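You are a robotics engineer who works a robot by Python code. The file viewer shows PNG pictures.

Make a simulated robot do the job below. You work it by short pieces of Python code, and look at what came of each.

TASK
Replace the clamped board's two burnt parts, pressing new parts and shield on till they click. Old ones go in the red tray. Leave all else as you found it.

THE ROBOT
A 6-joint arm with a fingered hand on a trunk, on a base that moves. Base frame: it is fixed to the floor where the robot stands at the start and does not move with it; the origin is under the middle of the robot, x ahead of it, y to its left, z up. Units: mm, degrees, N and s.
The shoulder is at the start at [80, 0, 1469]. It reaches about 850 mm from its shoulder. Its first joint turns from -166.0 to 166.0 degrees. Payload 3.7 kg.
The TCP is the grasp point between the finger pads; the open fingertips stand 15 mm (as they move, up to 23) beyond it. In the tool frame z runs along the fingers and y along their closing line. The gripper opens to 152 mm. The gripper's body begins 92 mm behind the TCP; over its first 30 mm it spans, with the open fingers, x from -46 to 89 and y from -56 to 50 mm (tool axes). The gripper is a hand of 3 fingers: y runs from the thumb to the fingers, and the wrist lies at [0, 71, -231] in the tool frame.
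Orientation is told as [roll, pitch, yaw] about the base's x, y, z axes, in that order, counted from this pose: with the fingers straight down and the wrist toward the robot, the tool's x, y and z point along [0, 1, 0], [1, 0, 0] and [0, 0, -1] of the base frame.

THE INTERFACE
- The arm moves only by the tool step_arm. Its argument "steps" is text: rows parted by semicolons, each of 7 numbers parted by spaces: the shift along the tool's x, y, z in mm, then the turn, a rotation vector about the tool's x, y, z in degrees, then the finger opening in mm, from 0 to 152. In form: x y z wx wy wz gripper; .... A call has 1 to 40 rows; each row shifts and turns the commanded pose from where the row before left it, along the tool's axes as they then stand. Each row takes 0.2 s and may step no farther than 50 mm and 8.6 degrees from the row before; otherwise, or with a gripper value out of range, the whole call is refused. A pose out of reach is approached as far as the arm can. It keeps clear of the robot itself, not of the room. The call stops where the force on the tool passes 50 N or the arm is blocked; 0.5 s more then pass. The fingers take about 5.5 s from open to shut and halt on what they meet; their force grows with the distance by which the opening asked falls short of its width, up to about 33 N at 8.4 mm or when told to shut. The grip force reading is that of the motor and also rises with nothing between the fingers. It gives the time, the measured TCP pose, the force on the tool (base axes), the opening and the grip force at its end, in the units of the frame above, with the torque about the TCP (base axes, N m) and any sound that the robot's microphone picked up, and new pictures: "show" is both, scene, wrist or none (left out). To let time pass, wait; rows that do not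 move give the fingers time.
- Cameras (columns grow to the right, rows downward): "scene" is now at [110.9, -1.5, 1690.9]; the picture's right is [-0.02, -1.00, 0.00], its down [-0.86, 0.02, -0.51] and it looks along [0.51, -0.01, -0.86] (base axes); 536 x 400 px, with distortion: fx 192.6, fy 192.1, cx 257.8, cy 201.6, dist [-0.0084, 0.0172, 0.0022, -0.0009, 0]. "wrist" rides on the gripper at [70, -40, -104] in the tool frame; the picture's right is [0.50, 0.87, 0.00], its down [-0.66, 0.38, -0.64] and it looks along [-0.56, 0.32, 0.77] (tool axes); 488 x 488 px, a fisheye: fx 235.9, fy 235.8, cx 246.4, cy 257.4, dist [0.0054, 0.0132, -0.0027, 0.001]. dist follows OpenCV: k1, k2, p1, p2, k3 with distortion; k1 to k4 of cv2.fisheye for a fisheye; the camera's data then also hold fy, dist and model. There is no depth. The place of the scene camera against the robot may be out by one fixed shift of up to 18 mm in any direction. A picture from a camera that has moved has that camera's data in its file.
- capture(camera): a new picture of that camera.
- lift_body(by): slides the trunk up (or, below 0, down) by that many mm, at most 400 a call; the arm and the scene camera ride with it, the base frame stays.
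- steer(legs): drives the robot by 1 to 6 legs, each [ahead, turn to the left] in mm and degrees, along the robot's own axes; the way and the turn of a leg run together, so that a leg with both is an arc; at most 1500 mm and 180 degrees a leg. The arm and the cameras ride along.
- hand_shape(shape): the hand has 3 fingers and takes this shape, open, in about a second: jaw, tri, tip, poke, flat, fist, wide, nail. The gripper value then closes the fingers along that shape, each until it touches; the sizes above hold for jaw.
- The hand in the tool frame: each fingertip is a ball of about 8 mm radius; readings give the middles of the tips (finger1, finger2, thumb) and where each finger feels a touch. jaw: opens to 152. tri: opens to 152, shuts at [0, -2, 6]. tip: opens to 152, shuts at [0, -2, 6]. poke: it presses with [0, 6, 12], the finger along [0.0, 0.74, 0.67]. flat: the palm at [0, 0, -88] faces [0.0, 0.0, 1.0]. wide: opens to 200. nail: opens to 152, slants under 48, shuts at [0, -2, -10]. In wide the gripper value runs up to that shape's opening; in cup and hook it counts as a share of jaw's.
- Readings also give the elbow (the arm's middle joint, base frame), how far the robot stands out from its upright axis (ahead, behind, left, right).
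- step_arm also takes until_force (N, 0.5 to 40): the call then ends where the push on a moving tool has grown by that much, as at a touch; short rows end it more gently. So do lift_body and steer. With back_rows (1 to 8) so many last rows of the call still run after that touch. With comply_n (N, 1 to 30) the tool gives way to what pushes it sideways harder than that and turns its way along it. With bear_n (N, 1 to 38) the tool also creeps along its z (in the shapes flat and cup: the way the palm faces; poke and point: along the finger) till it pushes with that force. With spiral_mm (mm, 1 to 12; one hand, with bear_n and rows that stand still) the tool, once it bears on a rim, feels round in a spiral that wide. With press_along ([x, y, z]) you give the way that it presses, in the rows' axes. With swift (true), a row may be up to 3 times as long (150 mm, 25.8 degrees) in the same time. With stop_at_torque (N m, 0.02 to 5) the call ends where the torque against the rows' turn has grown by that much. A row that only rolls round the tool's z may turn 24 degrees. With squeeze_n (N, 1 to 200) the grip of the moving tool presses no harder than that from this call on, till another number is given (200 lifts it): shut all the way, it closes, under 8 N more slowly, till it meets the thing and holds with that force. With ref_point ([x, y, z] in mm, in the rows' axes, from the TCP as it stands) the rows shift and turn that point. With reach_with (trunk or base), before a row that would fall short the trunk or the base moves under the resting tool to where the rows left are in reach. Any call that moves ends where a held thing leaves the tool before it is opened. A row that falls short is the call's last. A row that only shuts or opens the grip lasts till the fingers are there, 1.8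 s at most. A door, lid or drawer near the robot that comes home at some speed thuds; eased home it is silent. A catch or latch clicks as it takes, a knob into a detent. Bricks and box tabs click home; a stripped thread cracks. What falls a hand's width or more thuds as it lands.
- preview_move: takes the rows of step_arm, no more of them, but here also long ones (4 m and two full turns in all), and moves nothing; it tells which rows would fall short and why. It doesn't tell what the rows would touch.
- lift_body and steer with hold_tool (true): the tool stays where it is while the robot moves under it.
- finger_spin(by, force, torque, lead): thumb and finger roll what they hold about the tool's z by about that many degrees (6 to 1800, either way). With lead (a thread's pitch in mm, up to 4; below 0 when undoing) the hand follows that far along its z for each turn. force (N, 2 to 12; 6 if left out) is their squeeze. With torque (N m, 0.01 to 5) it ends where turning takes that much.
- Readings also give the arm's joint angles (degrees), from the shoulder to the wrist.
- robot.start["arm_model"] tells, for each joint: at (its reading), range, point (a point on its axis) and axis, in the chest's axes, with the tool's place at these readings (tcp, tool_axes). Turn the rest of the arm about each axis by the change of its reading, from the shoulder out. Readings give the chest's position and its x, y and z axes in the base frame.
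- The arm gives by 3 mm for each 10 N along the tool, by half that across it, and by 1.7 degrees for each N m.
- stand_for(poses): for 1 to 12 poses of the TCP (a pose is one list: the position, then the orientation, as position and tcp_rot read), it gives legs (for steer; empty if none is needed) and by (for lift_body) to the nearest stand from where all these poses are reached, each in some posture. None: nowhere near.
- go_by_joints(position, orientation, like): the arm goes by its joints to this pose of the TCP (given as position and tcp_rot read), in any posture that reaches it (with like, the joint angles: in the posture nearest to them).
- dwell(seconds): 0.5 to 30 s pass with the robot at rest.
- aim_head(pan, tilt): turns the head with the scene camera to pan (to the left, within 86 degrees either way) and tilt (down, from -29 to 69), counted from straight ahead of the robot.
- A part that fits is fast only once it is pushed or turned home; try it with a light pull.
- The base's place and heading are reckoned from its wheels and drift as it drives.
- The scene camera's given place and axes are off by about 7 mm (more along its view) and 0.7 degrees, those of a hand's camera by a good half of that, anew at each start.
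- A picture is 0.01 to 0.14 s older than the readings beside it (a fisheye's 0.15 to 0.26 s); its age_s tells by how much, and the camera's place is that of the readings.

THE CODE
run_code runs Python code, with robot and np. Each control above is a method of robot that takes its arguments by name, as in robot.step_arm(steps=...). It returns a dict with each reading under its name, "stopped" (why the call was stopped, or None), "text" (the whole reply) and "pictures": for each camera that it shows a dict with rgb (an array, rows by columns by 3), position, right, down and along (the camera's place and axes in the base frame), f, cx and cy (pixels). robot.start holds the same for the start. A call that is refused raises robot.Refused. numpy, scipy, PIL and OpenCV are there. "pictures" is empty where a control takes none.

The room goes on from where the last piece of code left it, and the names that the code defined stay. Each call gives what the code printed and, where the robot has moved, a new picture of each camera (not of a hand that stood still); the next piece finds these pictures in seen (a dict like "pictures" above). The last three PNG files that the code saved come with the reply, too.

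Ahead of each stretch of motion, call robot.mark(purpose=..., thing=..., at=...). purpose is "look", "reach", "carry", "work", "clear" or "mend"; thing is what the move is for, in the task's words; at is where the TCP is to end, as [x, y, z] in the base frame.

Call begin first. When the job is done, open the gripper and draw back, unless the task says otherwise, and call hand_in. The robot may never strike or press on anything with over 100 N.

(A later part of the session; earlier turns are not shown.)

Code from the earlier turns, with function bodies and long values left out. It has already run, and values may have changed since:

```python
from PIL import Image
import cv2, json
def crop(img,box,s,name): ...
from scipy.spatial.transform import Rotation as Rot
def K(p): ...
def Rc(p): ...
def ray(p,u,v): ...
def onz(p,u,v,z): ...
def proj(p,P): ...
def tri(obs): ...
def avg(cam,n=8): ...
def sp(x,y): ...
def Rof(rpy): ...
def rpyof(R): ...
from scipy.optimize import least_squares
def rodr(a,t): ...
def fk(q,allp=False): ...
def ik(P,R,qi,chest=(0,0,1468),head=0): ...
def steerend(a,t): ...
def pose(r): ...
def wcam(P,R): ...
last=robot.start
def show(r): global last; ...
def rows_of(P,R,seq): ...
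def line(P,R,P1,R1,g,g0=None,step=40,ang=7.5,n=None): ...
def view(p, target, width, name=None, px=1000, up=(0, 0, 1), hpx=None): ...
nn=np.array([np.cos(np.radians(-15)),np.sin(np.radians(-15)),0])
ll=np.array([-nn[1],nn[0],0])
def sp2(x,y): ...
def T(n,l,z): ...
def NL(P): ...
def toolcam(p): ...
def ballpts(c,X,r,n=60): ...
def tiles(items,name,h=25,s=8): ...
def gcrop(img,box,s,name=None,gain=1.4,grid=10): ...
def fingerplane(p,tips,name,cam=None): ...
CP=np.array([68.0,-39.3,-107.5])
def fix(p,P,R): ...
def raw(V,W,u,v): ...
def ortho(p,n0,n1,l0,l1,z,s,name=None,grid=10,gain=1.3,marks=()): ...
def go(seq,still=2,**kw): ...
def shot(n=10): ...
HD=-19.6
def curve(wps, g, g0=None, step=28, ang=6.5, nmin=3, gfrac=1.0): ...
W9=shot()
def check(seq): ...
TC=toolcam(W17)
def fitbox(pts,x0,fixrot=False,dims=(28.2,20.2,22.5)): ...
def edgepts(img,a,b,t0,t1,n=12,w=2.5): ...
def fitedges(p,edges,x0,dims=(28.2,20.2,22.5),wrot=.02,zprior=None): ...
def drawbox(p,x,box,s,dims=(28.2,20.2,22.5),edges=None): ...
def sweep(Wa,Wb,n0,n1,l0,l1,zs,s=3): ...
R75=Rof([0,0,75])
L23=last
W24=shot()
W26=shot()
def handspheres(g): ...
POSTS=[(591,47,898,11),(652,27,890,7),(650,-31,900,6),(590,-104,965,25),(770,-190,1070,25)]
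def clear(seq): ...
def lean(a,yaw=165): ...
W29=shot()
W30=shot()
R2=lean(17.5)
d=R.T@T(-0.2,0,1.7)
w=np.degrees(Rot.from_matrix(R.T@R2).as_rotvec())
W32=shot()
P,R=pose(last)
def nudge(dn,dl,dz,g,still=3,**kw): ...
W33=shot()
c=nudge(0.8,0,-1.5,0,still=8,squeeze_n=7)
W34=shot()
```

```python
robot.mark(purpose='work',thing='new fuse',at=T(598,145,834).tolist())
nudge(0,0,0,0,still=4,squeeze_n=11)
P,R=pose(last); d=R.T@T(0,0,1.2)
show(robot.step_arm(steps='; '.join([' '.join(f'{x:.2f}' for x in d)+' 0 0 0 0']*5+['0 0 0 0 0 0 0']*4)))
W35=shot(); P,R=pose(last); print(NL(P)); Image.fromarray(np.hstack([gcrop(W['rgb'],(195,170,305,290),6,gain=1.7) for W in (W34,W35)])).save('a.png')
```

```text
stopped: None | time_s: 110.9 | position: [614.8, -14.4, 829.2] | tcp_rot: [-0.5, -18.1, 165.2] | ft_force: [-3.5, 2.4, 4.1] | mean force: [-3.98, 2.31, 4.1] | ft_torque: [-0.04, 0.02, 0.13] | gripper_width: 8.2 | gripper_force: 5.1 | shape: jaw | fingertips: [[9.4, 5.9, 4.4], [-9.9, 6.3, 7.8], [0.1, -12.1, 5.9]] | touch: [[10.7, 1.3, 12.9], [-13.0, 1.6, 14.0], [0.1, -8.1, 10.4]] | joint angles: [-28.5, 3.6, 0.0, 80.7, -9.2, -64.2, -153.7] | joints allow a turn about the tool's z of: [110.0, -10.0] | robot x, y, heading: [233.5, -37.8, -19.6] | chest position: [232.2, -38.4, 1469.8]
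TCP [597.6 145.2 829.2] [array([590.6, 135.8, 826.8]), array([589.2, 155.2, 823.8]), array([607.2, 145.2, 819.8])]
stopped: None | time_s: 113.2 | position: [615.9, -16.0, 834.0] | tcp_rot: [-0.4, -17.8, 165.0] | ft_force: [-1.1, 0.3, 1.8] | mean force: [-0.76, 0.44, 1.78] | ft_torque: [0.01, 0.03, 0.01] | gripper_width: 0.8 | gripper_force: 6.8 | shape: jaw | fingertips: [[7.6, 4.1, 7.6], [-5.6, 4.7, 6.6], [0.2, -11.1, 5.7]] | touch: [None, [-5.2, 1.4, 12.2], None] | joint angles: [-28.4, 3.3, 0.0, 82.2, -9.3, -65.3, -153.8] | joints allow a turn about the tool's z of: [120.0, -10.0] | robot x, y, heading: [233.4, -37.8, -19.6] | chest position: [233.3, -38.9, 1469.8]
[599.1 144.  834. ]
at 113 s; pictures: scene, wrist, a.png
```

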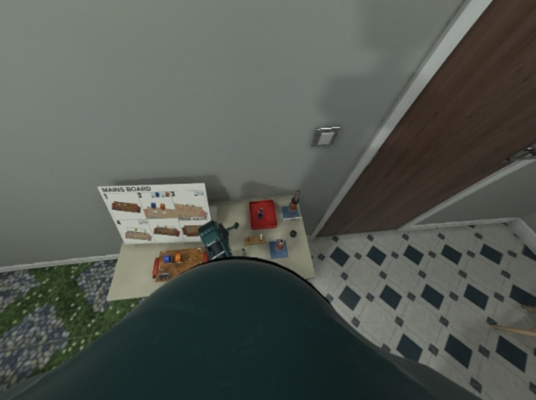

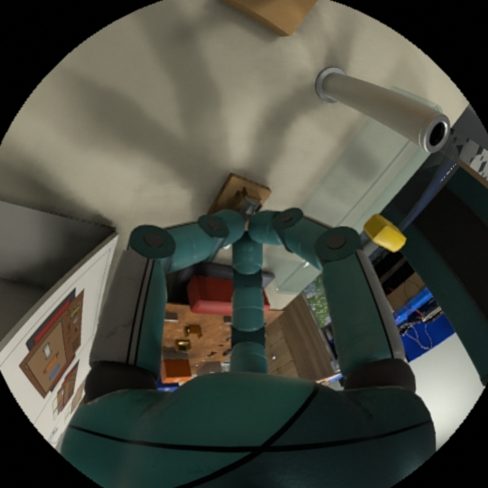

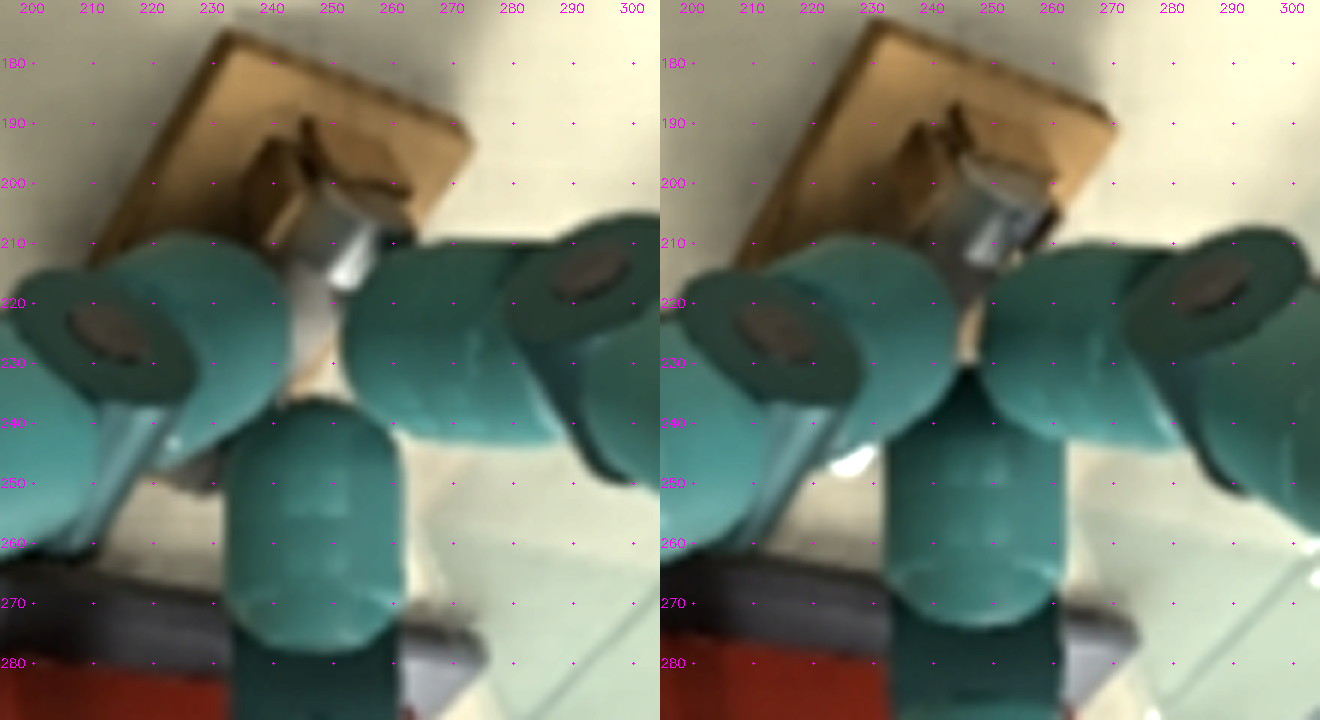

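```python
CH=np.array(last['chest position'])
def leanB(a,b=0): return Rot.from_rotvec(-ll*np.radians(b)).as_matrix()@Rot.from_rotvec(-nn*np.radians(a)).as_matrix()@R75
print(leanB(10)[:,2]@ll,leanB(10,5)[:,2]@nn,NL(leanB(10)@[0,-17,6]))
for a in (0,6,10,14):
  for b in (0,6):
    print(a,b,[ (lambda q,e:(q[5].round(1),round(e,1)))(*ik(p,leanB(a,b),L23['joint angles'],CH,HD)) for p in (T(598.5,136,825),T(598.5,136,860),T(594,200,860),T(588.5,265,860),T(588.5,265,848))])
```

```text
-0.17364817766693033 0.0858316511774313 [ -0.  -17.8  -3. ]
0 0 [(np.float64(-102.0), np.float64(0.0)), (np.float64(-109.0), np.float64(0.0)), (np.float64(-111.4), np.float64(0.0)), (np.float64(-110.2), np.float64(0.0)), (np.float64(-107.1), np.float64(0.0))]
0 6 [(np.float64(-100.4), np.float64(0.0)), (np.float64(-107.0), np.float64(0.0)), (np.float64(-110.2), np.float64(0.0)), (np.float64(-110.0), np.float64(0.0)), (np.float64(-107.2), np.float64(0.0))]
6 0 [(np.float64(-104.5), np.float64(0.0)), (np.float64(-111.6), np.float64(0.0)), (np.float64(-113.2), np.float64(0.0)), (np.float64(-110.1), np.float64(0.0)), (np.float64(-106.1), np.float64(0.0))]
6 6 [(np.float64(-103.6), np.float64(0.0)), (np.float64(-110.3), np.float64(0.0)), (np.float64(-112.7), np.float64(0.0)), (np.float64(-111.0), np.float64(0.0)), (np.float64(-107.7), np.float64(0.0))]
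10 0 [(np.float64(-105.8), np.float64(0.0)), (np.float64(-113.0), np.float64(0.0)), (np.float64(-114.0), np.float64(0.0)), (np.float64(-107.9), np.float64(0.0)), (np.float64(-97.9), np.float64(0.1))]
10 6 [(np.float64(-105.4), np.float64(0.0)), (np.float64(-112.1), np.float64(0.0)), (np.float64(-114.0), np.float64(0.0)), (np.float64(-110.4), np.float64(0.0)), (np.float64(-105.9), np.float64(0.0))]
14 0 [(np.float64(-106.5), np.float64(0.0)), (np.float64(-114.2), np.float64(0.0)), (np.float64(-114.1), np.float64(0.0)), (np.float64(-101.7), np.float64(4.2)), (np.float64(-99.8), np.float64(9.4))]
14 6 [(np.float64(-106.7), np.float64(0.0)), (np.float64(-113.8), np.float64(0.0)), (np.float64(-114.7), np.float64(0.0)), (np.float64(-105.9), np.float64(0.0)), (np.float64(-99.6), np.float64(3.9))]
at 113 s; pictures: none, as the robot has not moved
```

```python
Image.fromarray(np.vstack([np.hstack([ortho(W,465,575,0,200,841,3.5,grid=10,gain=1.35) for W in ws]) for ws in ((W9,W26),(W29,W35))])).save('a.png')
Image.fromarray(np.hstack([ortho(W,485,545,75,120,854,8,grid=5,gain=1.35) for W in (W9,W29,W35)])).save('b.png')
fingerplane(W33,[[17.2,10.4,5.5],[-17.8,9.6,5.6],[0.3,-20.5,5.7]],'c.png')
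```

```text
at 113 s; pictures: a.png, b.png, c.png
```

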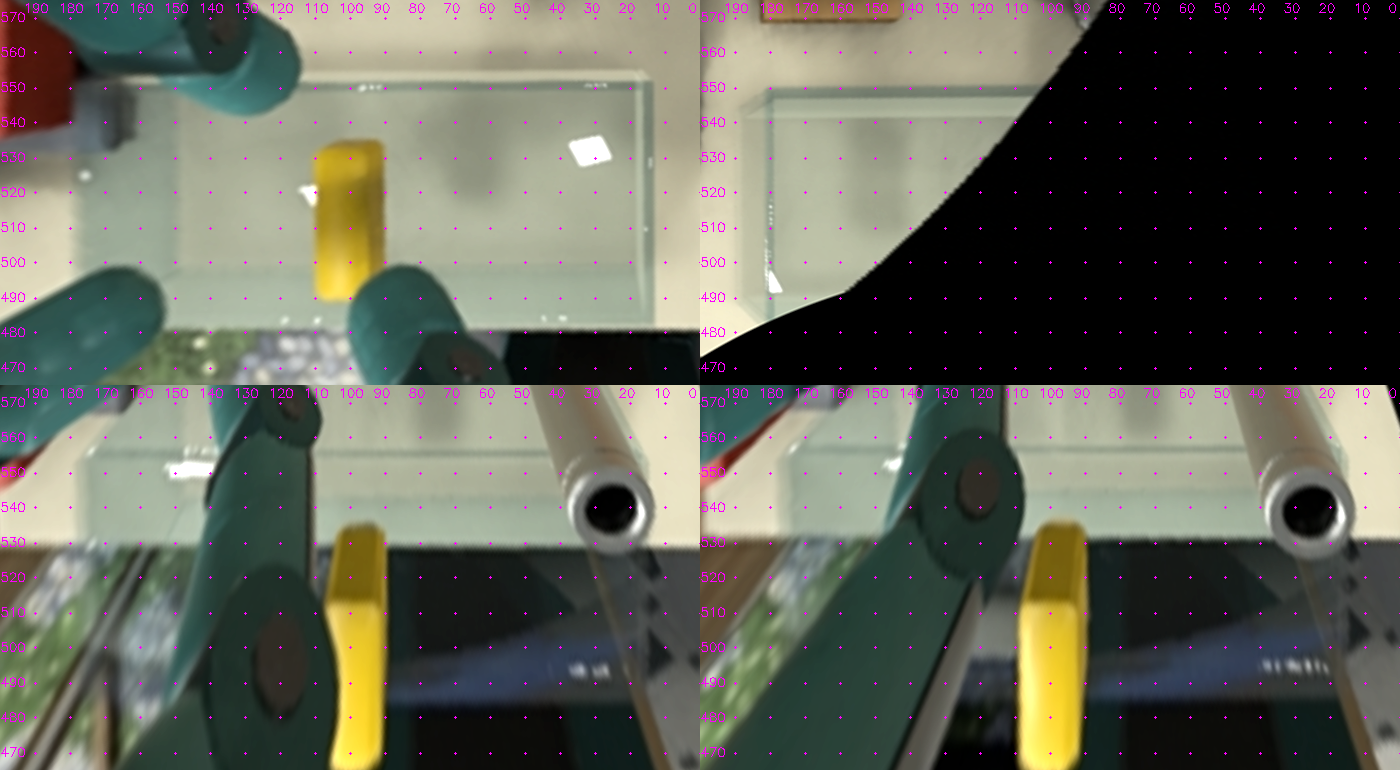

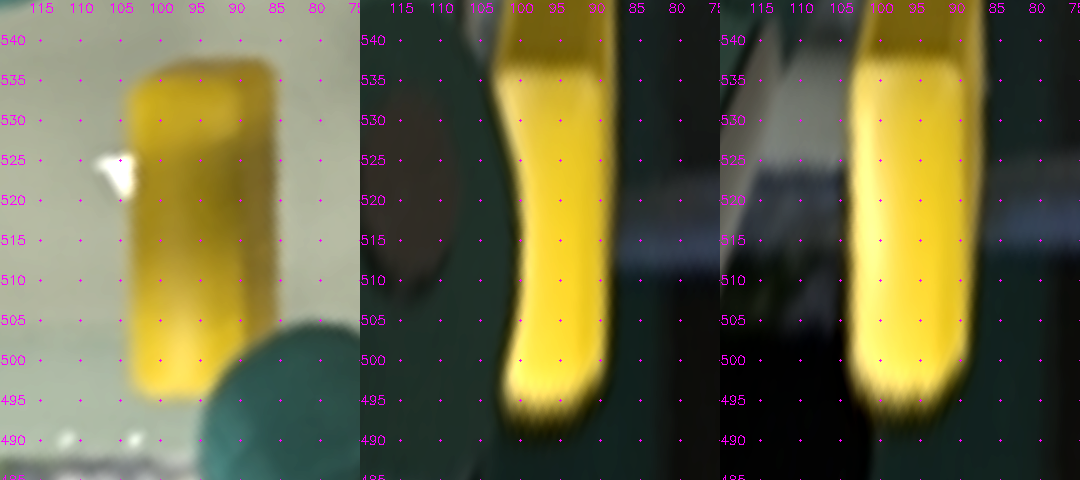

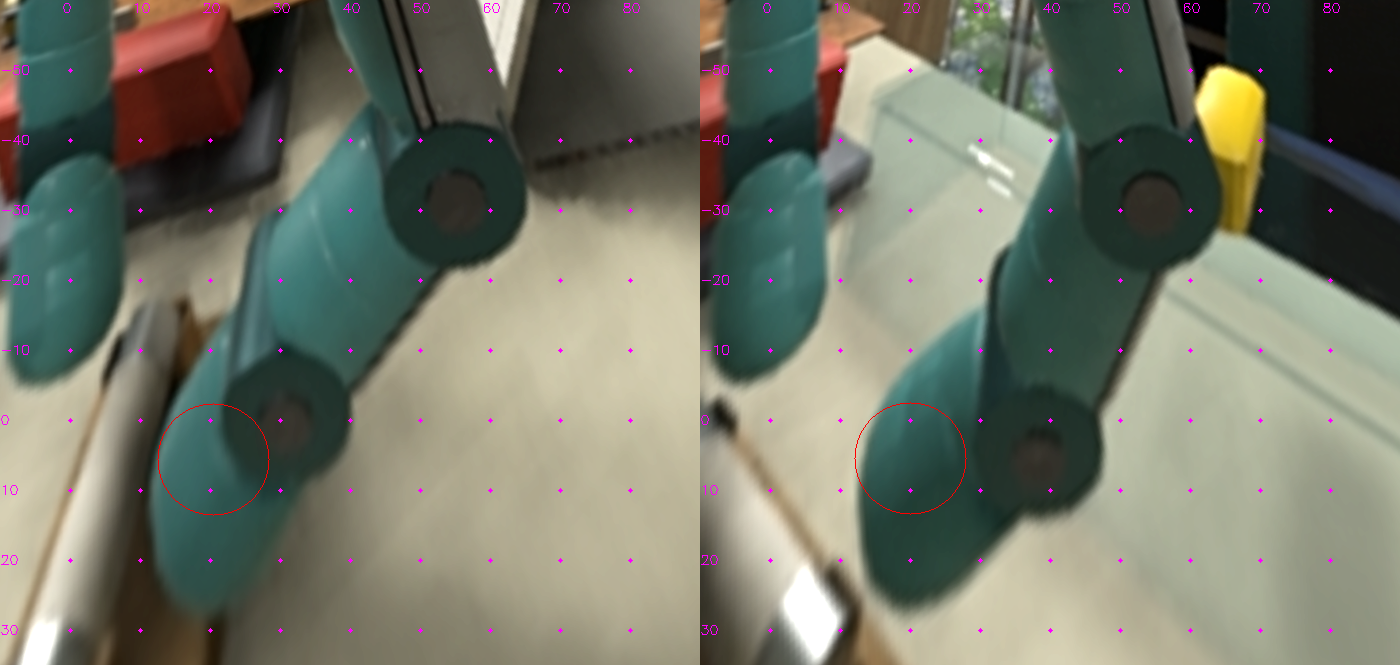

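```python
POSTS[0]=(590,45,872,10); POSTS[1]=(648,22,878,7); POSTS[2]=(640,-31,880,8)
RB=leanB(8,-5); FC=np.array([0,10.3,8.6]); PG=T(598.5,144.8,815.2)-RB@FC; print(NL(PG))
seq=curve([(T(600,145,850),lean(15,158)),(T(602,143,858),lean(9,118)),(T(599.5,136,850),Rot.from_euler('z',6,degrees=True).as_matrix()@RB),(PG+[0,0,15],RB)],26,step=10)
full=seq+[(PG,RB,26)]
check(full); clear(full)
robot.mark(purpose='mend',thing='new fuse',at=PG.tolist())
nudge(0,0,4,26,still=0)
seq=curve([(T(600,145,850),lean(15,158)),(T(602,143,858),lean(9,118)),(T(599.5,136,850),Rot.from_euler('z',6,degrees=True).as_matrix()@RB),(PG+[0,0,15],RB)],26,step=10)
assert check(seq+[(PG,RB,26)])<1 and clear(seq)>3
go(seq,still=3)
W36=shot(); gcrop(W36['rgb'],(160,150,340,310),6,'a.png',gain=1.6)
Image.fromarray(np.hstack([ortho(W,578,622,115,180,815.2,10,grid=5) for W in (W33,W36)])).save('b.png')
```

```text
[599.4 135.8 825.1]
worst 0.0 [ -41.8    2.2    0.    54.8  -40.1 -108.8 -151.5] [-28.9  17.6   0.   87.3 -10.8 -66.1 -55.3]
{0: 13, 1: 47, 2: 89, 3: 121, 4: 235, 'poster': 21}
stopped: None | time_s: 113.9 | position: [615.5, -15.9, 838.1] | tcp_rot: [-0.4, -17.8, 164.9] | ft_force: [-0.8, 0.1, 0.6] | ft_torque: [-0.01, -0.02, 0.02] | gripper_width: 22.6 | gripper_force: 0.0 | shape: jaw | fingertips: [[16.0, 9.7, 6.3], [-15.7, 9.9, 5.8], [0.2, -19.9, 6.0]] | joint angles: [-28.5, 3.2, 0.0, 83.1, -9.3, -66.0, -153.9] | joints allow a turn about the tool's z of: [120.0, -10.0] | robot x, y, heading: [233.5, -37.8, -19.6] | chest position: [233.8, -39.1, 1469.8]
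TCP [598.6 143.9 838.1] [array([587.4, 128. , 835. ]), array([587.5, 159.7, 835.7]), array([615.8, 143.8, 826.3])]
worst 0.0 [ -41.9    2.1    0.    55.   -40.1 -108.8 -150.7] [-29.2  17.5   0.   87.3 -11.4 -67.1 -55.3]
{0: 17, 1: 47, 2: 91, 3: 122, 4: 235, 'poster': 28}
stopped: None | time_s: 118.4 | position: [614.4, -24.4, 840.4] | tcp_rot: [5.0, 8.2, 76.1] | ft_force: [-0.1, -1.2, 0.0] | mean force: [-0.11, 0.15, 0.15] | ft_torque: [0.02, -0.02, 0.01] | gripper_width: 26.5 | gripper_force: 0.0 | shape: jaw | fingertips: [[18.0, 11.0, 6.2], [-17.2, 11.3, 5.3], [0.4, -20.9, 6.7]] | joint angles: [-41.0, 16.2, 0.0, 60.5, -36.9, -108.7, -58.1] | joints allow a turn about the tool's z of: [20.0, -110.0] | robot x, y, heading: [233.4, -37.8, -19.6] | chest position: [233.4, -39.0, 1469.8]
NL [599.8 135.4 840.4]
at 118 s; pictures: scene, wrist, a.png, b.png
```

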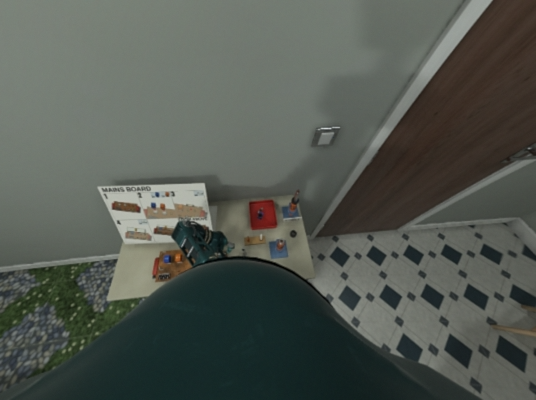

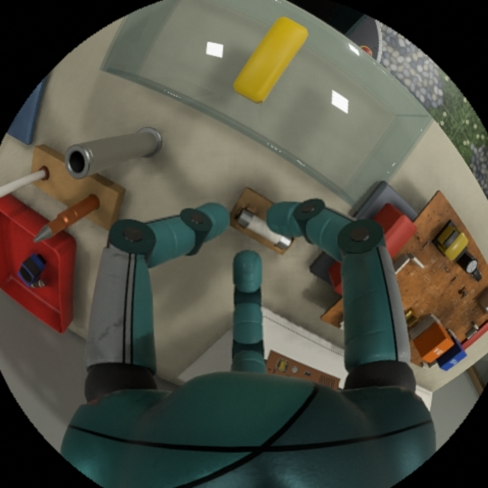

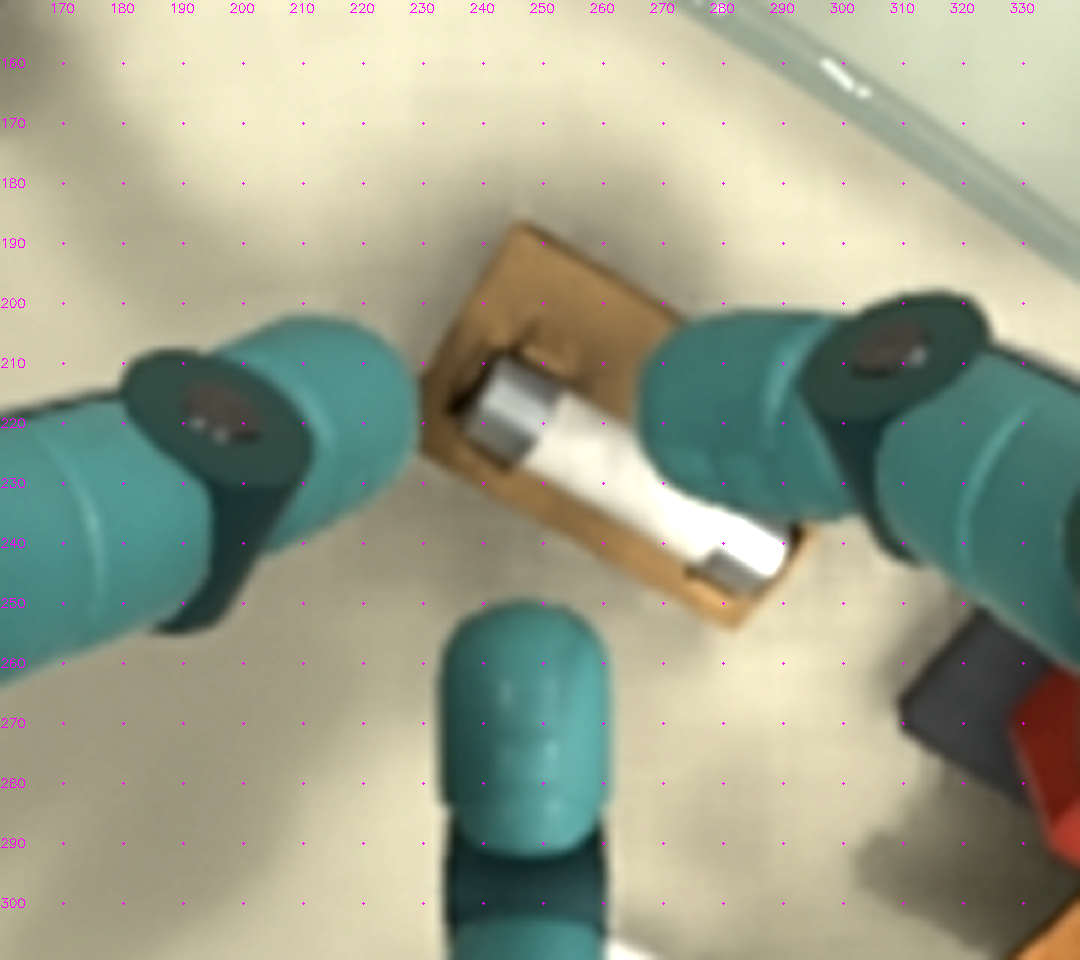

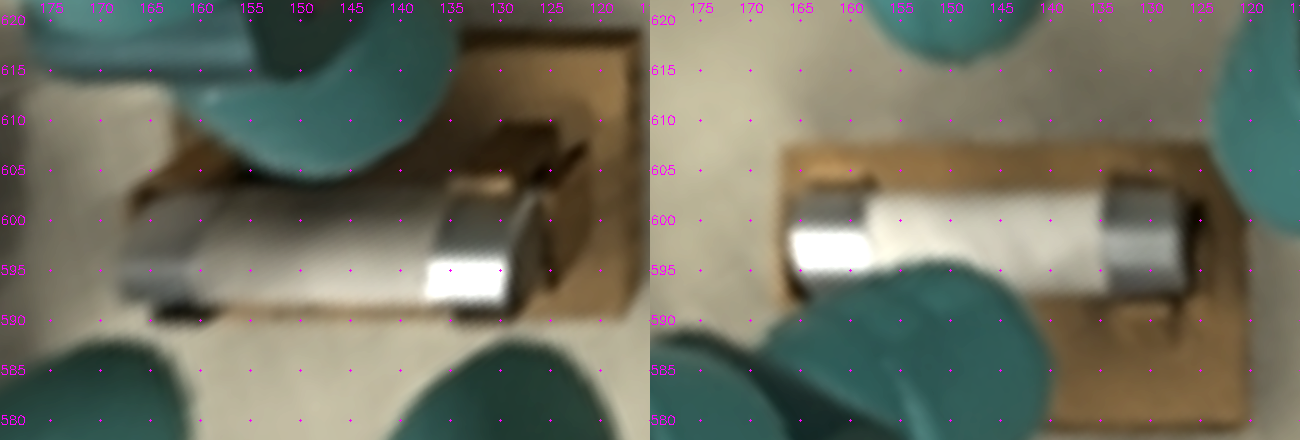

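```python
P,R=pose(last)
go(curve([(T(598.8,136.3,824.4),R)],26,step=6),still=2,until_force=2.5)
W37=shot(); c=NL(W37['P'])
if not last['stopped'] and abs(c[2]-824.5)<1.6 and abs(c[1]-136)<2 and abs(c[0]-598.8)<2:
    robot.mark(purpose='work',thing='new fuse',at=W37['P'].tolist())
    nudge(0,0,0,0,still=5,squeeze_n=10)
W38=shot(); Image.fromarray(np.hstack([gcrop(W['rgb'],(200,180,320,290),6,gain=1.5) for W in (W37,W38)])).save('a.png')
```

```text
stopped: None | time_s: 119.9 | position: [614.5, -23.1, 822.5] | tcp_rot: [5.0, 8.2, 76.1] | ft_force: [0.2, -0.7, 0.9] | mean force: [-0.21, 0.17, 1.41] | ft_torque: [0.0, -0.05, 0.03] | gripper_width: 26.5 | gripper_force: 0.0 | shape: jaw | fingertips: [[18.0, 11.0, 6.2], [-18.1, 10.2, 4.5], [0.4, -20.9, 6.7]] | touch: [None, [-13.8, 13.8, 15.3], None] | joint angles: [-41.2, 17.7, 0.0, 54.4, -36.0, -105.1, -55.1] | joints allow a turn about the tool's z of: [230.0, -110.0] | robot x, y, heading: [233.5, -37.8, -19.6] | chest position: [233.6, -38.9, 1469.8]
NL [599.5 136.7 822.5]
at 120 s; pictures: scene, wrist, a.png
```

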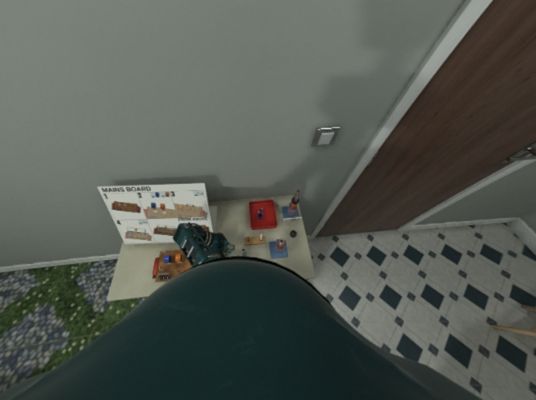

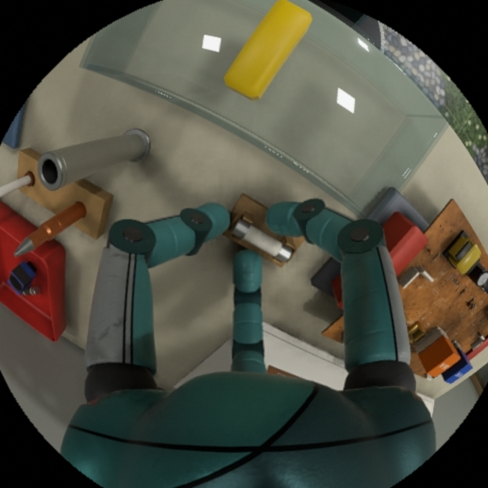

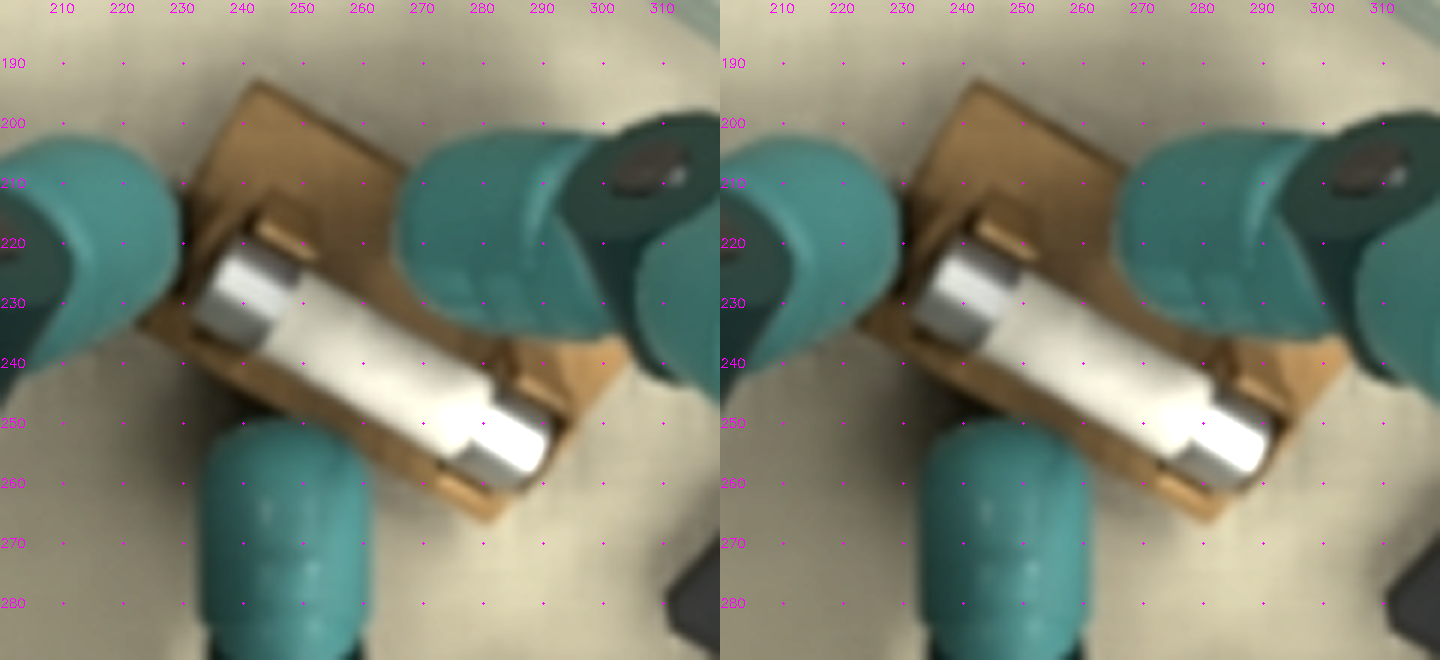

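```python
c=nudge(-0.7,-0.4,2.2,26,still=2)
if 823.6<c[2]<826.2 and 'touch' not in last:
    robot.mark(purpose='work',thing='new fuse',at=last['position'])
    nudge(0,0,0,0,still=5,squeeze_n=10)
W38=shot(); Image.fromarray(np.hstack([gcrop(W['rgb'],(200,180,320,290),6,gain=1.5) for W in (W37,W38)])).save('a.png')
```

```text
stopped: None | time_s: 120.8 | position: [613.4, -22.3, 825.2] | tcp_rot: [5.0, 8.2, 76.1] | ft_force: [-0.5, 0.6, 0.9] | mean force: [0.28, -0.14, 0.32] | ft_torque: [0.01, 0.01, 0.01] | gripper_width: 25.8 | gripper_force: 0.0 | shape: jaw | fingertips: [[18.0, 11.0, 6.2], [-18.7, 10.4, 5.9], [0.4, -20.9, 6.7]] | joint angles: [-41.3, 17.4, 0.0, 55.3, -36.1, -105.6, -55.4] | joints allow a turn about the tool's z of: [230.0, -110.0] | robot x, y, heading: [233.4, -37.8, -19.6] | chest position: [233.7, -38.9, 1469.8]
TCP [598.3 137.2 825.2] [array([579.6, 147.1, 819.1]), array([616.2, 146.8, 816.3]), array([597.7, 115.6, 821.6])]
stopped: None | time_s: 123.2 | position: [613.6, -24.2, 826.9] | tcp_rot: [5.0, 8.2, 76.0] | ft_force: [-1.4, -2.1, 4.4] | mean force: [-0.41, -1.56, 1.68] | ft_torque: [0.01, 0.01, 0.03] | gripper_width: 10.1 | gripper_force: 5.2 | shape: jaw | fingertips: [[9.0, 4.9, 4.7], [-10.2, 5.8, 4.8], [0.2, -12.6, 5.8]] | touch: [[4.2, 5.4, 7.9], [-4.2, 5.7, 7.6], [0.0, -7.2, 9.0]] | joint angles: [-41.3, 17.4, 0.0, 55.6, -36.2, -105.8, -55.5] | joints allow a turn about the tool's z of: [230.0, -110.0] | robot x, y, heading: [233.5, -37.8, -19.6] | chest position: [233.3, -38.9, 1469.5]
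TCP [599.  135.4 826.9] [array([589.5, 139.6, 822.3]), array([608.6, 140.5, 820.5]), array([598.5, 122.1, 823. ])]
at 123 s; pictures: scene, wrist, a.png
```

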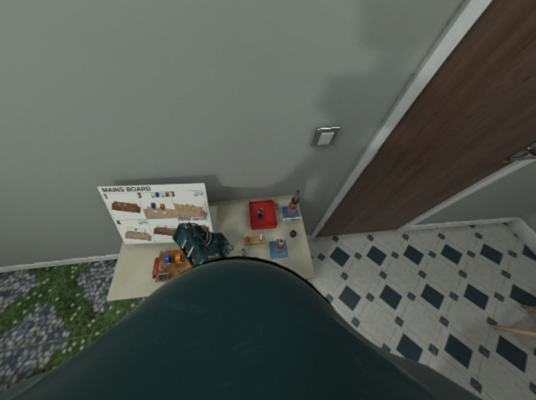

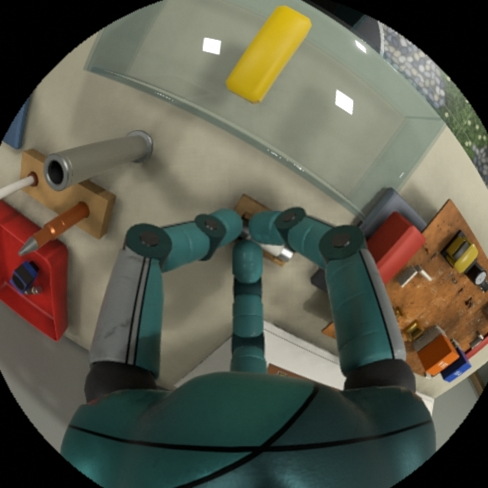

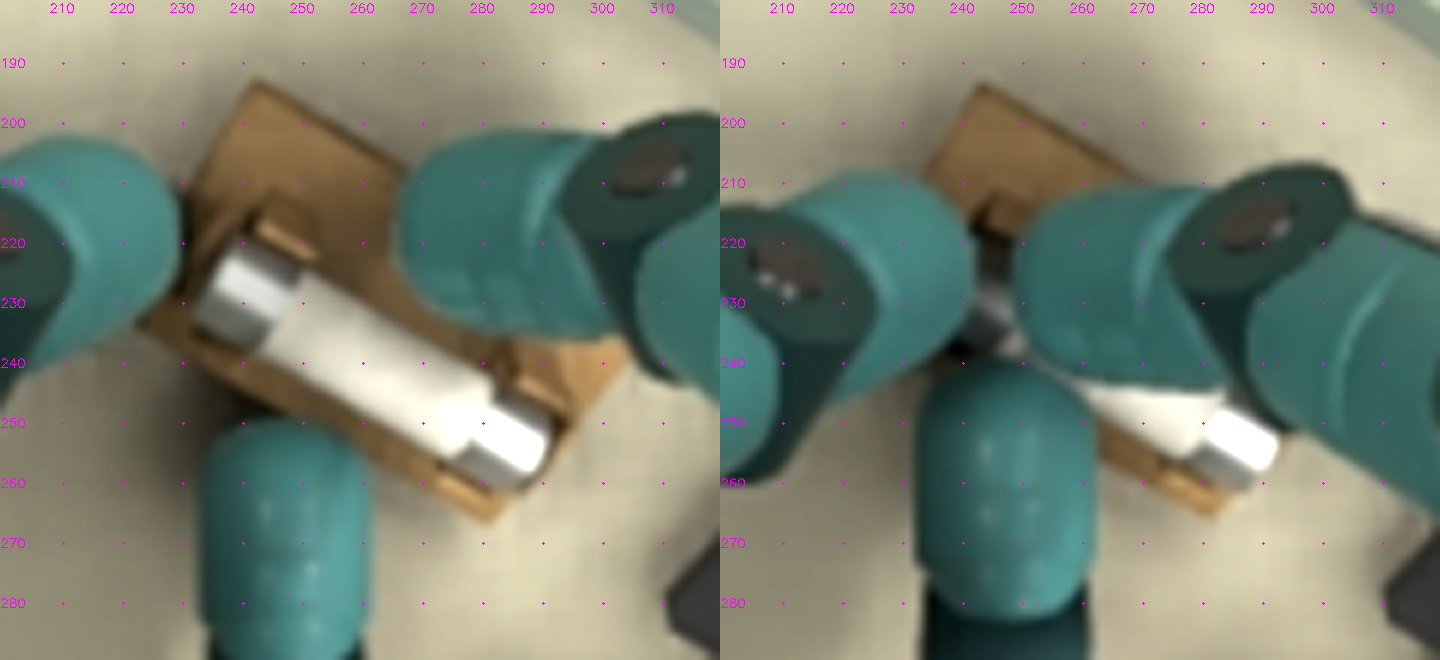

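```python
robot.mark(purpose='carry',thing='new fuse',at=T(588.5,263,851).tolist())
P,R=pose(last)
show(robot.step_arm(steps='; '.join(' '.join(f'{x:.2f}' for x in R.T@T(0,0,d))+' 0 0 0 0' for d in (0,1,2,3,4,4,3,0,0,0,0))))
W39=shot(); print(NL(W39['P'])); Image.fromarray(np.hstack([gcrop(W['rgb'],(200,180,320,290),6,gain=1.5) for W in (W38,W39)])).save('a.png')
```

```text
stopped: None | time_s: 125.5 | position: [613.7, -23.2, 842.2] | tcp_rot: [5.0, 8.3, 76.0] | ft_force: [0.7, -0.7, 0.3] | mean force: [-0.01, -0.02, 0.03] | ft_torque: [0.03, -0.02, 0.0] | gripper_width: 9.7 | gripper_force: 4.8 | shape: jaw | fingertips: [[9.0, 4.9, 4.7], [-8.6, 3.9, 5.7], [0.1, -8.0, 2.8]] | touch: [[5.0, 6.3, 12.6], [-5.0, 8.9, 13.8], None] | joint angles: [-41.3, 15.9, 0.0, 61.8, -37.0, -109.5, -58.5] | joints allow a turn about the tool's z of: [10.0, -110.0] | robot x, y, heading: [233.4, -37.8, -19.6] | chest position: [233.8, -38.4, 1469.5]
[598.8 136.4 842.2]
at 126 s; pictures: scene, wrist, a.png
```

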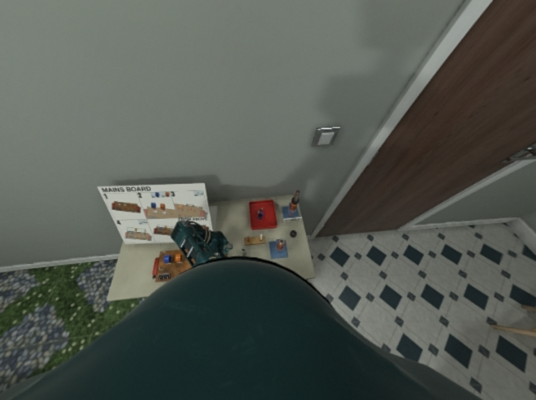

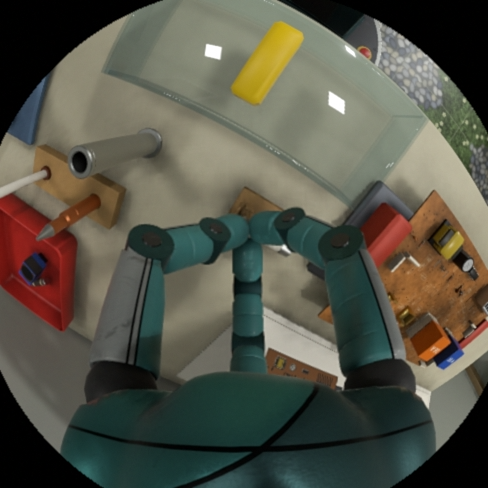

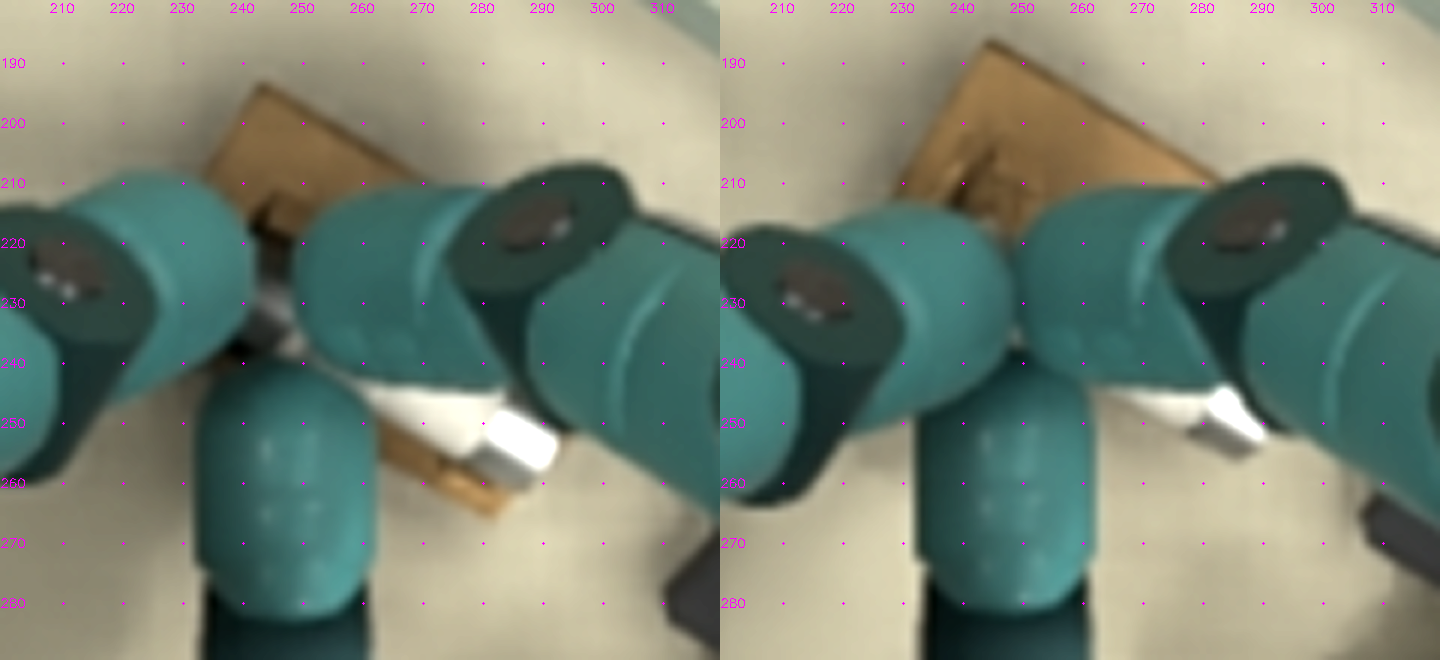

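```python
show(robot.dwell(seconds=2))
W40=shot(); Image.fromarray(np.hstack([gcrop(W['rgb'],(230,215,300,270),10,gain=1.3,grid=5) for W in (W39,W40)])).save('a.png')
a,b=[cv2.cvtColor(W['rgb'][240:264,264:294],cv2.COLOR_RGB2GRAY).astype(np.float32) for W in (W39,W40)]
print(np.abs(a-b).mean())
```

```text
stopped: None | time_s: 127.5 | position: [613.8, -23.2, 842.2] | tcp_rot: [5.0, 8.3, 76.0] | ft_force: [-0.1, -0.1, -0.2] | mean force: [0.06, 0.2, 0.0] | ft_torque: [-0.01, 0.0, 0.02] | gripper_width: 9.7 | gripper_force: 4.3 | shape: jaw | fingertips: [[7.6, 4.6, 4.5], [-8.6, 3.9, 5.7], [0.1, -8.0, 2.8]] | touch: [[4.9, 7.7, 13.2], [-5.3, 8.7, 13.9], None] | joint angles: [-41.3, 15.9, 0.0, 61.8, -37.0, -109.5, -58.5] | robot x, y, heading: [233.4, -37.8, -19.6] | chest position: [233.8, -38.4, 1469.5]
2.0680556
at 128 s; pictures: scene, wrist, a.png
```

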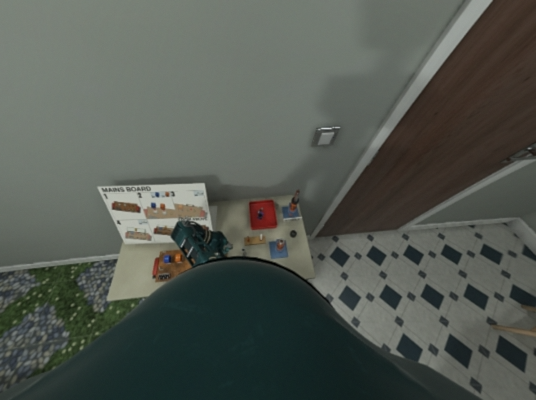

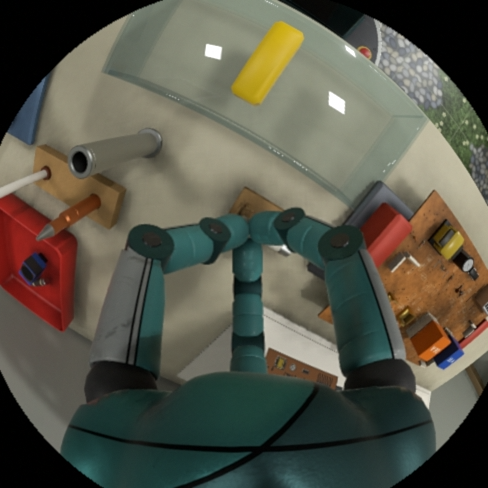

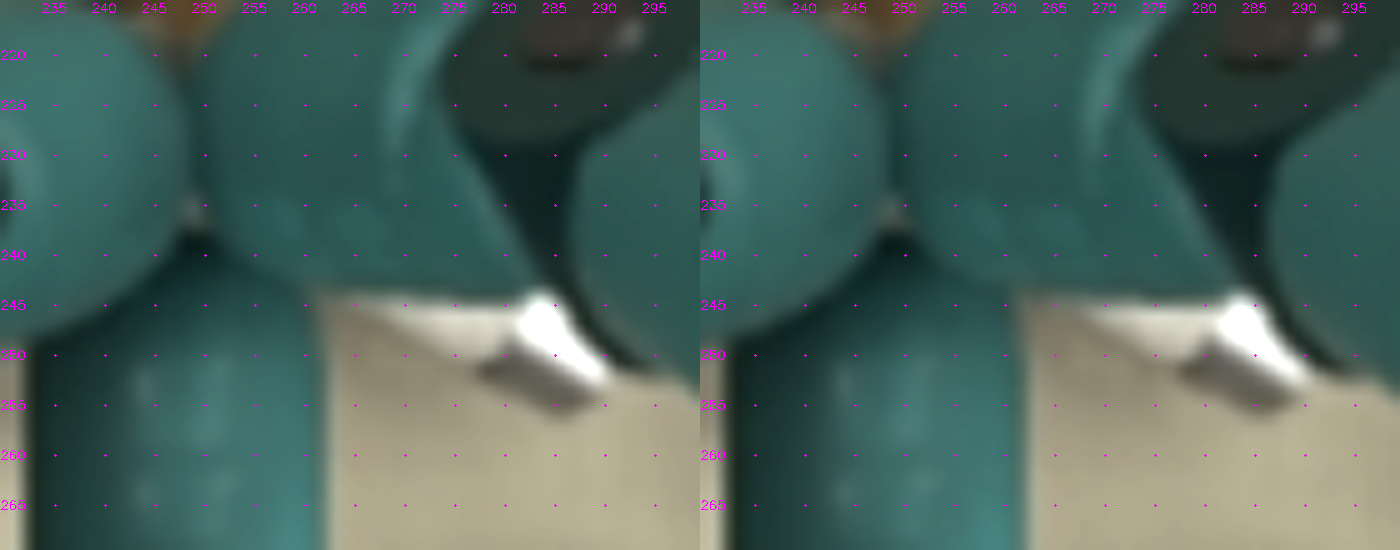

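```python
def fusepts(C,a,cam=TC):
    a=np.array(a)/np.linalg.norm(a); u=np.cross(a,C-cam['position']); u/=np.linalg.norm(u); w=np.cross(u,a); t=np.linspace(0,2*np.pi,50); out=[]
    for s in (-19,-11.8,11.8,19): out.append(C+a*s+5.15*(np.outer(np.cos(t[25:]),u)+np.outer(np.sin(t[25:]),w)))
    for sg in (-1,1): out.append(C+np.outer(np.linspace(-19,19,40),a)+sg*5.1*u)
    return proj(cam,np.vstack(out))
def over(W,pts,box=(225,205,305,270),s=9,gain=1.2):
    im=gcrop(W['rgb'],box,s,gain=gain,grid=5)
    for u,v in pts: cv2.circle(im,(int((u-box[0]+.5)*s),int((v-box[1]+.5)*s)),1,(255,0,0),-1)
    return im
C37=W37['R'].T@(T(597.8,145.5,815.2)-W37['P']); a37=W37['R'].T@ll; print(C37,a37.round(3).tolist())
def corner(C,a,s):
    u=np.cross(a,C-CP); u/=np.linalg.norm(u); q=proj(TC,[C+a*s+5.15*u,C+a*s-5.15*u]); return q[np.argmax(q[:,1])]
sil=np.r_[edgepts(W40['rgb'],(278,252.7),(285,256.3),0,.9,8,2)]; print(sil)
sil2=edgepts(W40['rgb'],(267,246.3),(276,251.3),0,.9,8,2); print(sil2)
def ff(x):
    a=np.array([0,np.cos(x[2]),np.sin(x[2])]); C=np.array([-0.1,x[0],x[1]]); A_,B_=corner(C,a,11.8),corner(C,a,19); m=np.array([-(B_-A_)[1],(B_-A_)[0]]); m/=np.linalg.norm(m)
    return np.r_[A_-(277.4,252.2),B_-(286.3,256.8),(sil-A_)@m*.5,(sil2-A_)@m*.4]
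s=least_squares(ff,[12,14,-.1]); print(s.x[:2],np.degrees(s.x[2]),s.fun)
C40=np.array([-0.1,*s.x[:2]]); a40=np.array([0,np.cos(s.x[2]),np.sin(s.x[2])])
Image.fromarray(np.hstack([over(W37,fusepts(C37,a37)),over(W40,fusepts(C40,a40))])).save('a.png')
```

```text
[1.  9.8 6.1] [-0.007, 0.99, -0.144]
[[277.9 252.9]
 [278.9 253.3]
 [279.8 253.7]
 [280.7 254.1]
 [281.6 254.6]
 [282.5 254.9]
 [283.4 255.4]
 [284.4 255.8]]
[[268.  244.6]
 [269.1 245.2]
 [269.7 247. ]
 [271.  247.4]
 [272.2 247.8]
 [273.4 248.5]
 [274.4 249.3]
 [275.6 249.8]]
[15.1 17.1] -12.331637196644262 [ 0.  -0.6  0.   0.5  0.4  0.3  0.3  0.2  0.1  0.  -0.  -0.1 -0.4 -0.4  0.1 -0.1 -0.2 -0.2 -0.2 -0.2]
at 128 s; pictures: a.png
```

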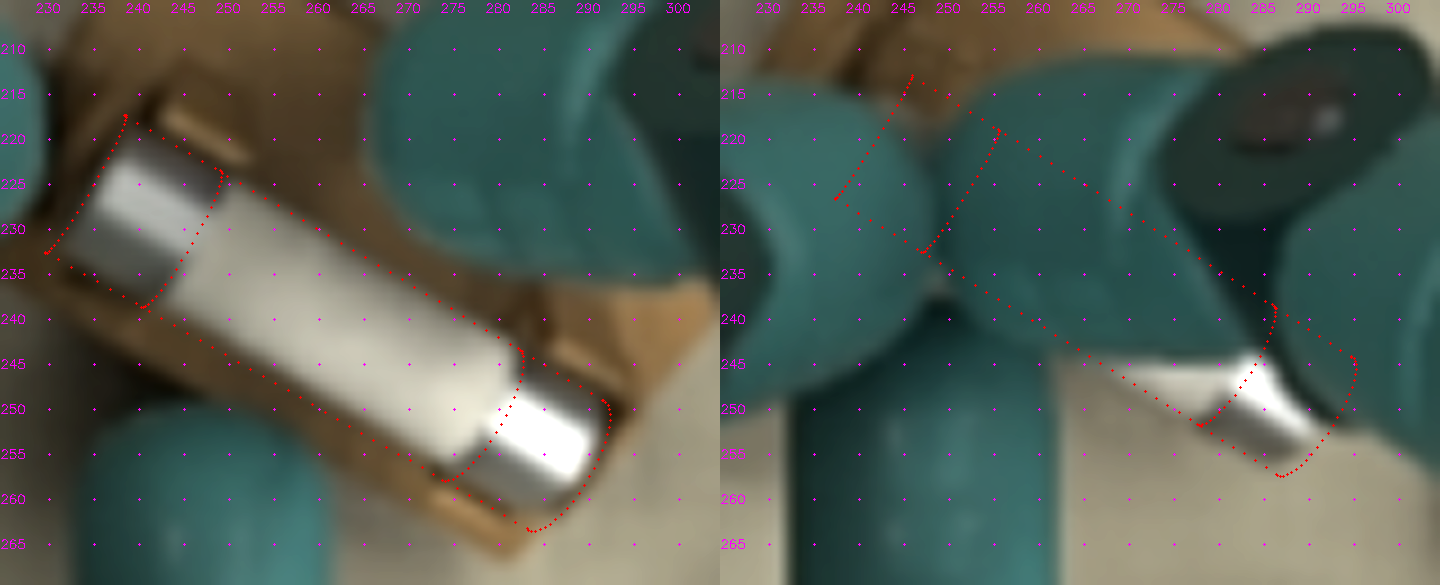

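```python
def fitfuse(W,Ain,Bout,zp=14.5):
    sil=edgepts(W['rgb'],np.array(Ain)+(.6,.4),np.array(Bout)-(1.2,.5),0,.9,8,2)
    def ff(x):
        a=np.array([0,np.cos(x[2]),np.sin(x[2])]); C=np.array([-0.1,x[0],x[1]]); A_,B_=corner(C,a,11.1),corner(C,a,18.3); m=np.array([-(B_-A_)[1],(B_-A_)[0]]); m/=np.linalg.norm(m)
        return np.r_[A_-Ain,B_-Bout,(sil-A_)@m,(x[1]+(8-x[0])*np.tan(x[2])-zp)*.3]
    s=least_squares(ff,[12,14,-.1]); print(s.x[:2],np.degrees(s.x[2]),s.fun)
    return np.array([-0.1,*s.x[:2]]),np.array([0,np.cos(s.x[2]),np.sin(s.x[2])])
C40,a40=fitfuse(W40,(277.4,252.5),(286.3,256.7))
RI=leanB(0,-2); PI=T(588.4,274.5,838.5)-RI@C40; print('seated TCP',NL(PI))
seq=curve([(T(597,155,862),Rot.from_euler('z',3,degrees=True).as_matrix()@leanB(5,-4)),(T(592,215,874),Rot.from_euler('z',5,degrees=True).as_matrix()@leanB(2,-3)),(PI+[0,0,14],RI)],0,step=13)
assert check(seq+[(PI,RI,0)])<1 and clear(seq)>3
robot.mark(purpose='carry',thing='new fuse',at=PI.tolist())
go(seq,still=3)
W41=shot()
Image.fromarray(np.hstack([over(W41,fusepts(C40,a40),box=(220,190,305,270),s=8),over(W24,fusepts(W24['R'].T@(T(588.4,274.5,838.5)-W24['P']),W24['R'].T@ll),box=(220,190,305,270),s=8)])).save('a.png')
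```

```text
[14.8 13.8] -0.36425716966759125 [ 0.  -0.  -0.   0.1  0.1  0.1  0.1 -0.  -0.  -0.1 -0.1 -0.1 -0.2]
seated TCP [588.8 259.7 852.3]
worst 0.0 [ -52.7   13.8    0.    53.1  -37.  -113.9  -61.9] [ -41.3   24.5    0.    71.   -25.6 -108.6  -44.1]
{0: 23, 1: 57, 2: 99, 3: 149, 4: 281, 'poster': 32}
stopped: stopped in row 12: the held thing left the tool; the commanded pose is now the measured one | time_s: 130.1 | position: [632.0, 81.5, 872.3] | tcp_rot: [2.4, 0.9, 77.0] | ft_force: [0.3, 0.0, -0.4] | ft_torque: [-0.04, 0.03, -0.01] | gripper_width: 9.4 | gripper_force: 9.8 | shape: jaw | fingertips: [[8.3, 5.8, 5.0], [-8.6, 3.9, 5.7], [-0.7, -7.1, 2.8]] | touch: [[4.2, 7.1, 12.9], [-5.7, 8.7, 13.8], None] | joint angles: [-51.6, 20.8, 0.0, 63.6, -29.0, -114.1, -51.0] | joints allow a turn about the tool's z of: [0.0, -120.0] | robot x, y, heading: [233.4, -37.8, -19.6] | chest position: [233.3, -38.4, 1469.6] | stopped in row 12: the held thing left the tool; the commanded pose is now the measured one
NL [589.4 242.3 872.3]
at 130 s; pictures: scene, wrist, a.png
```

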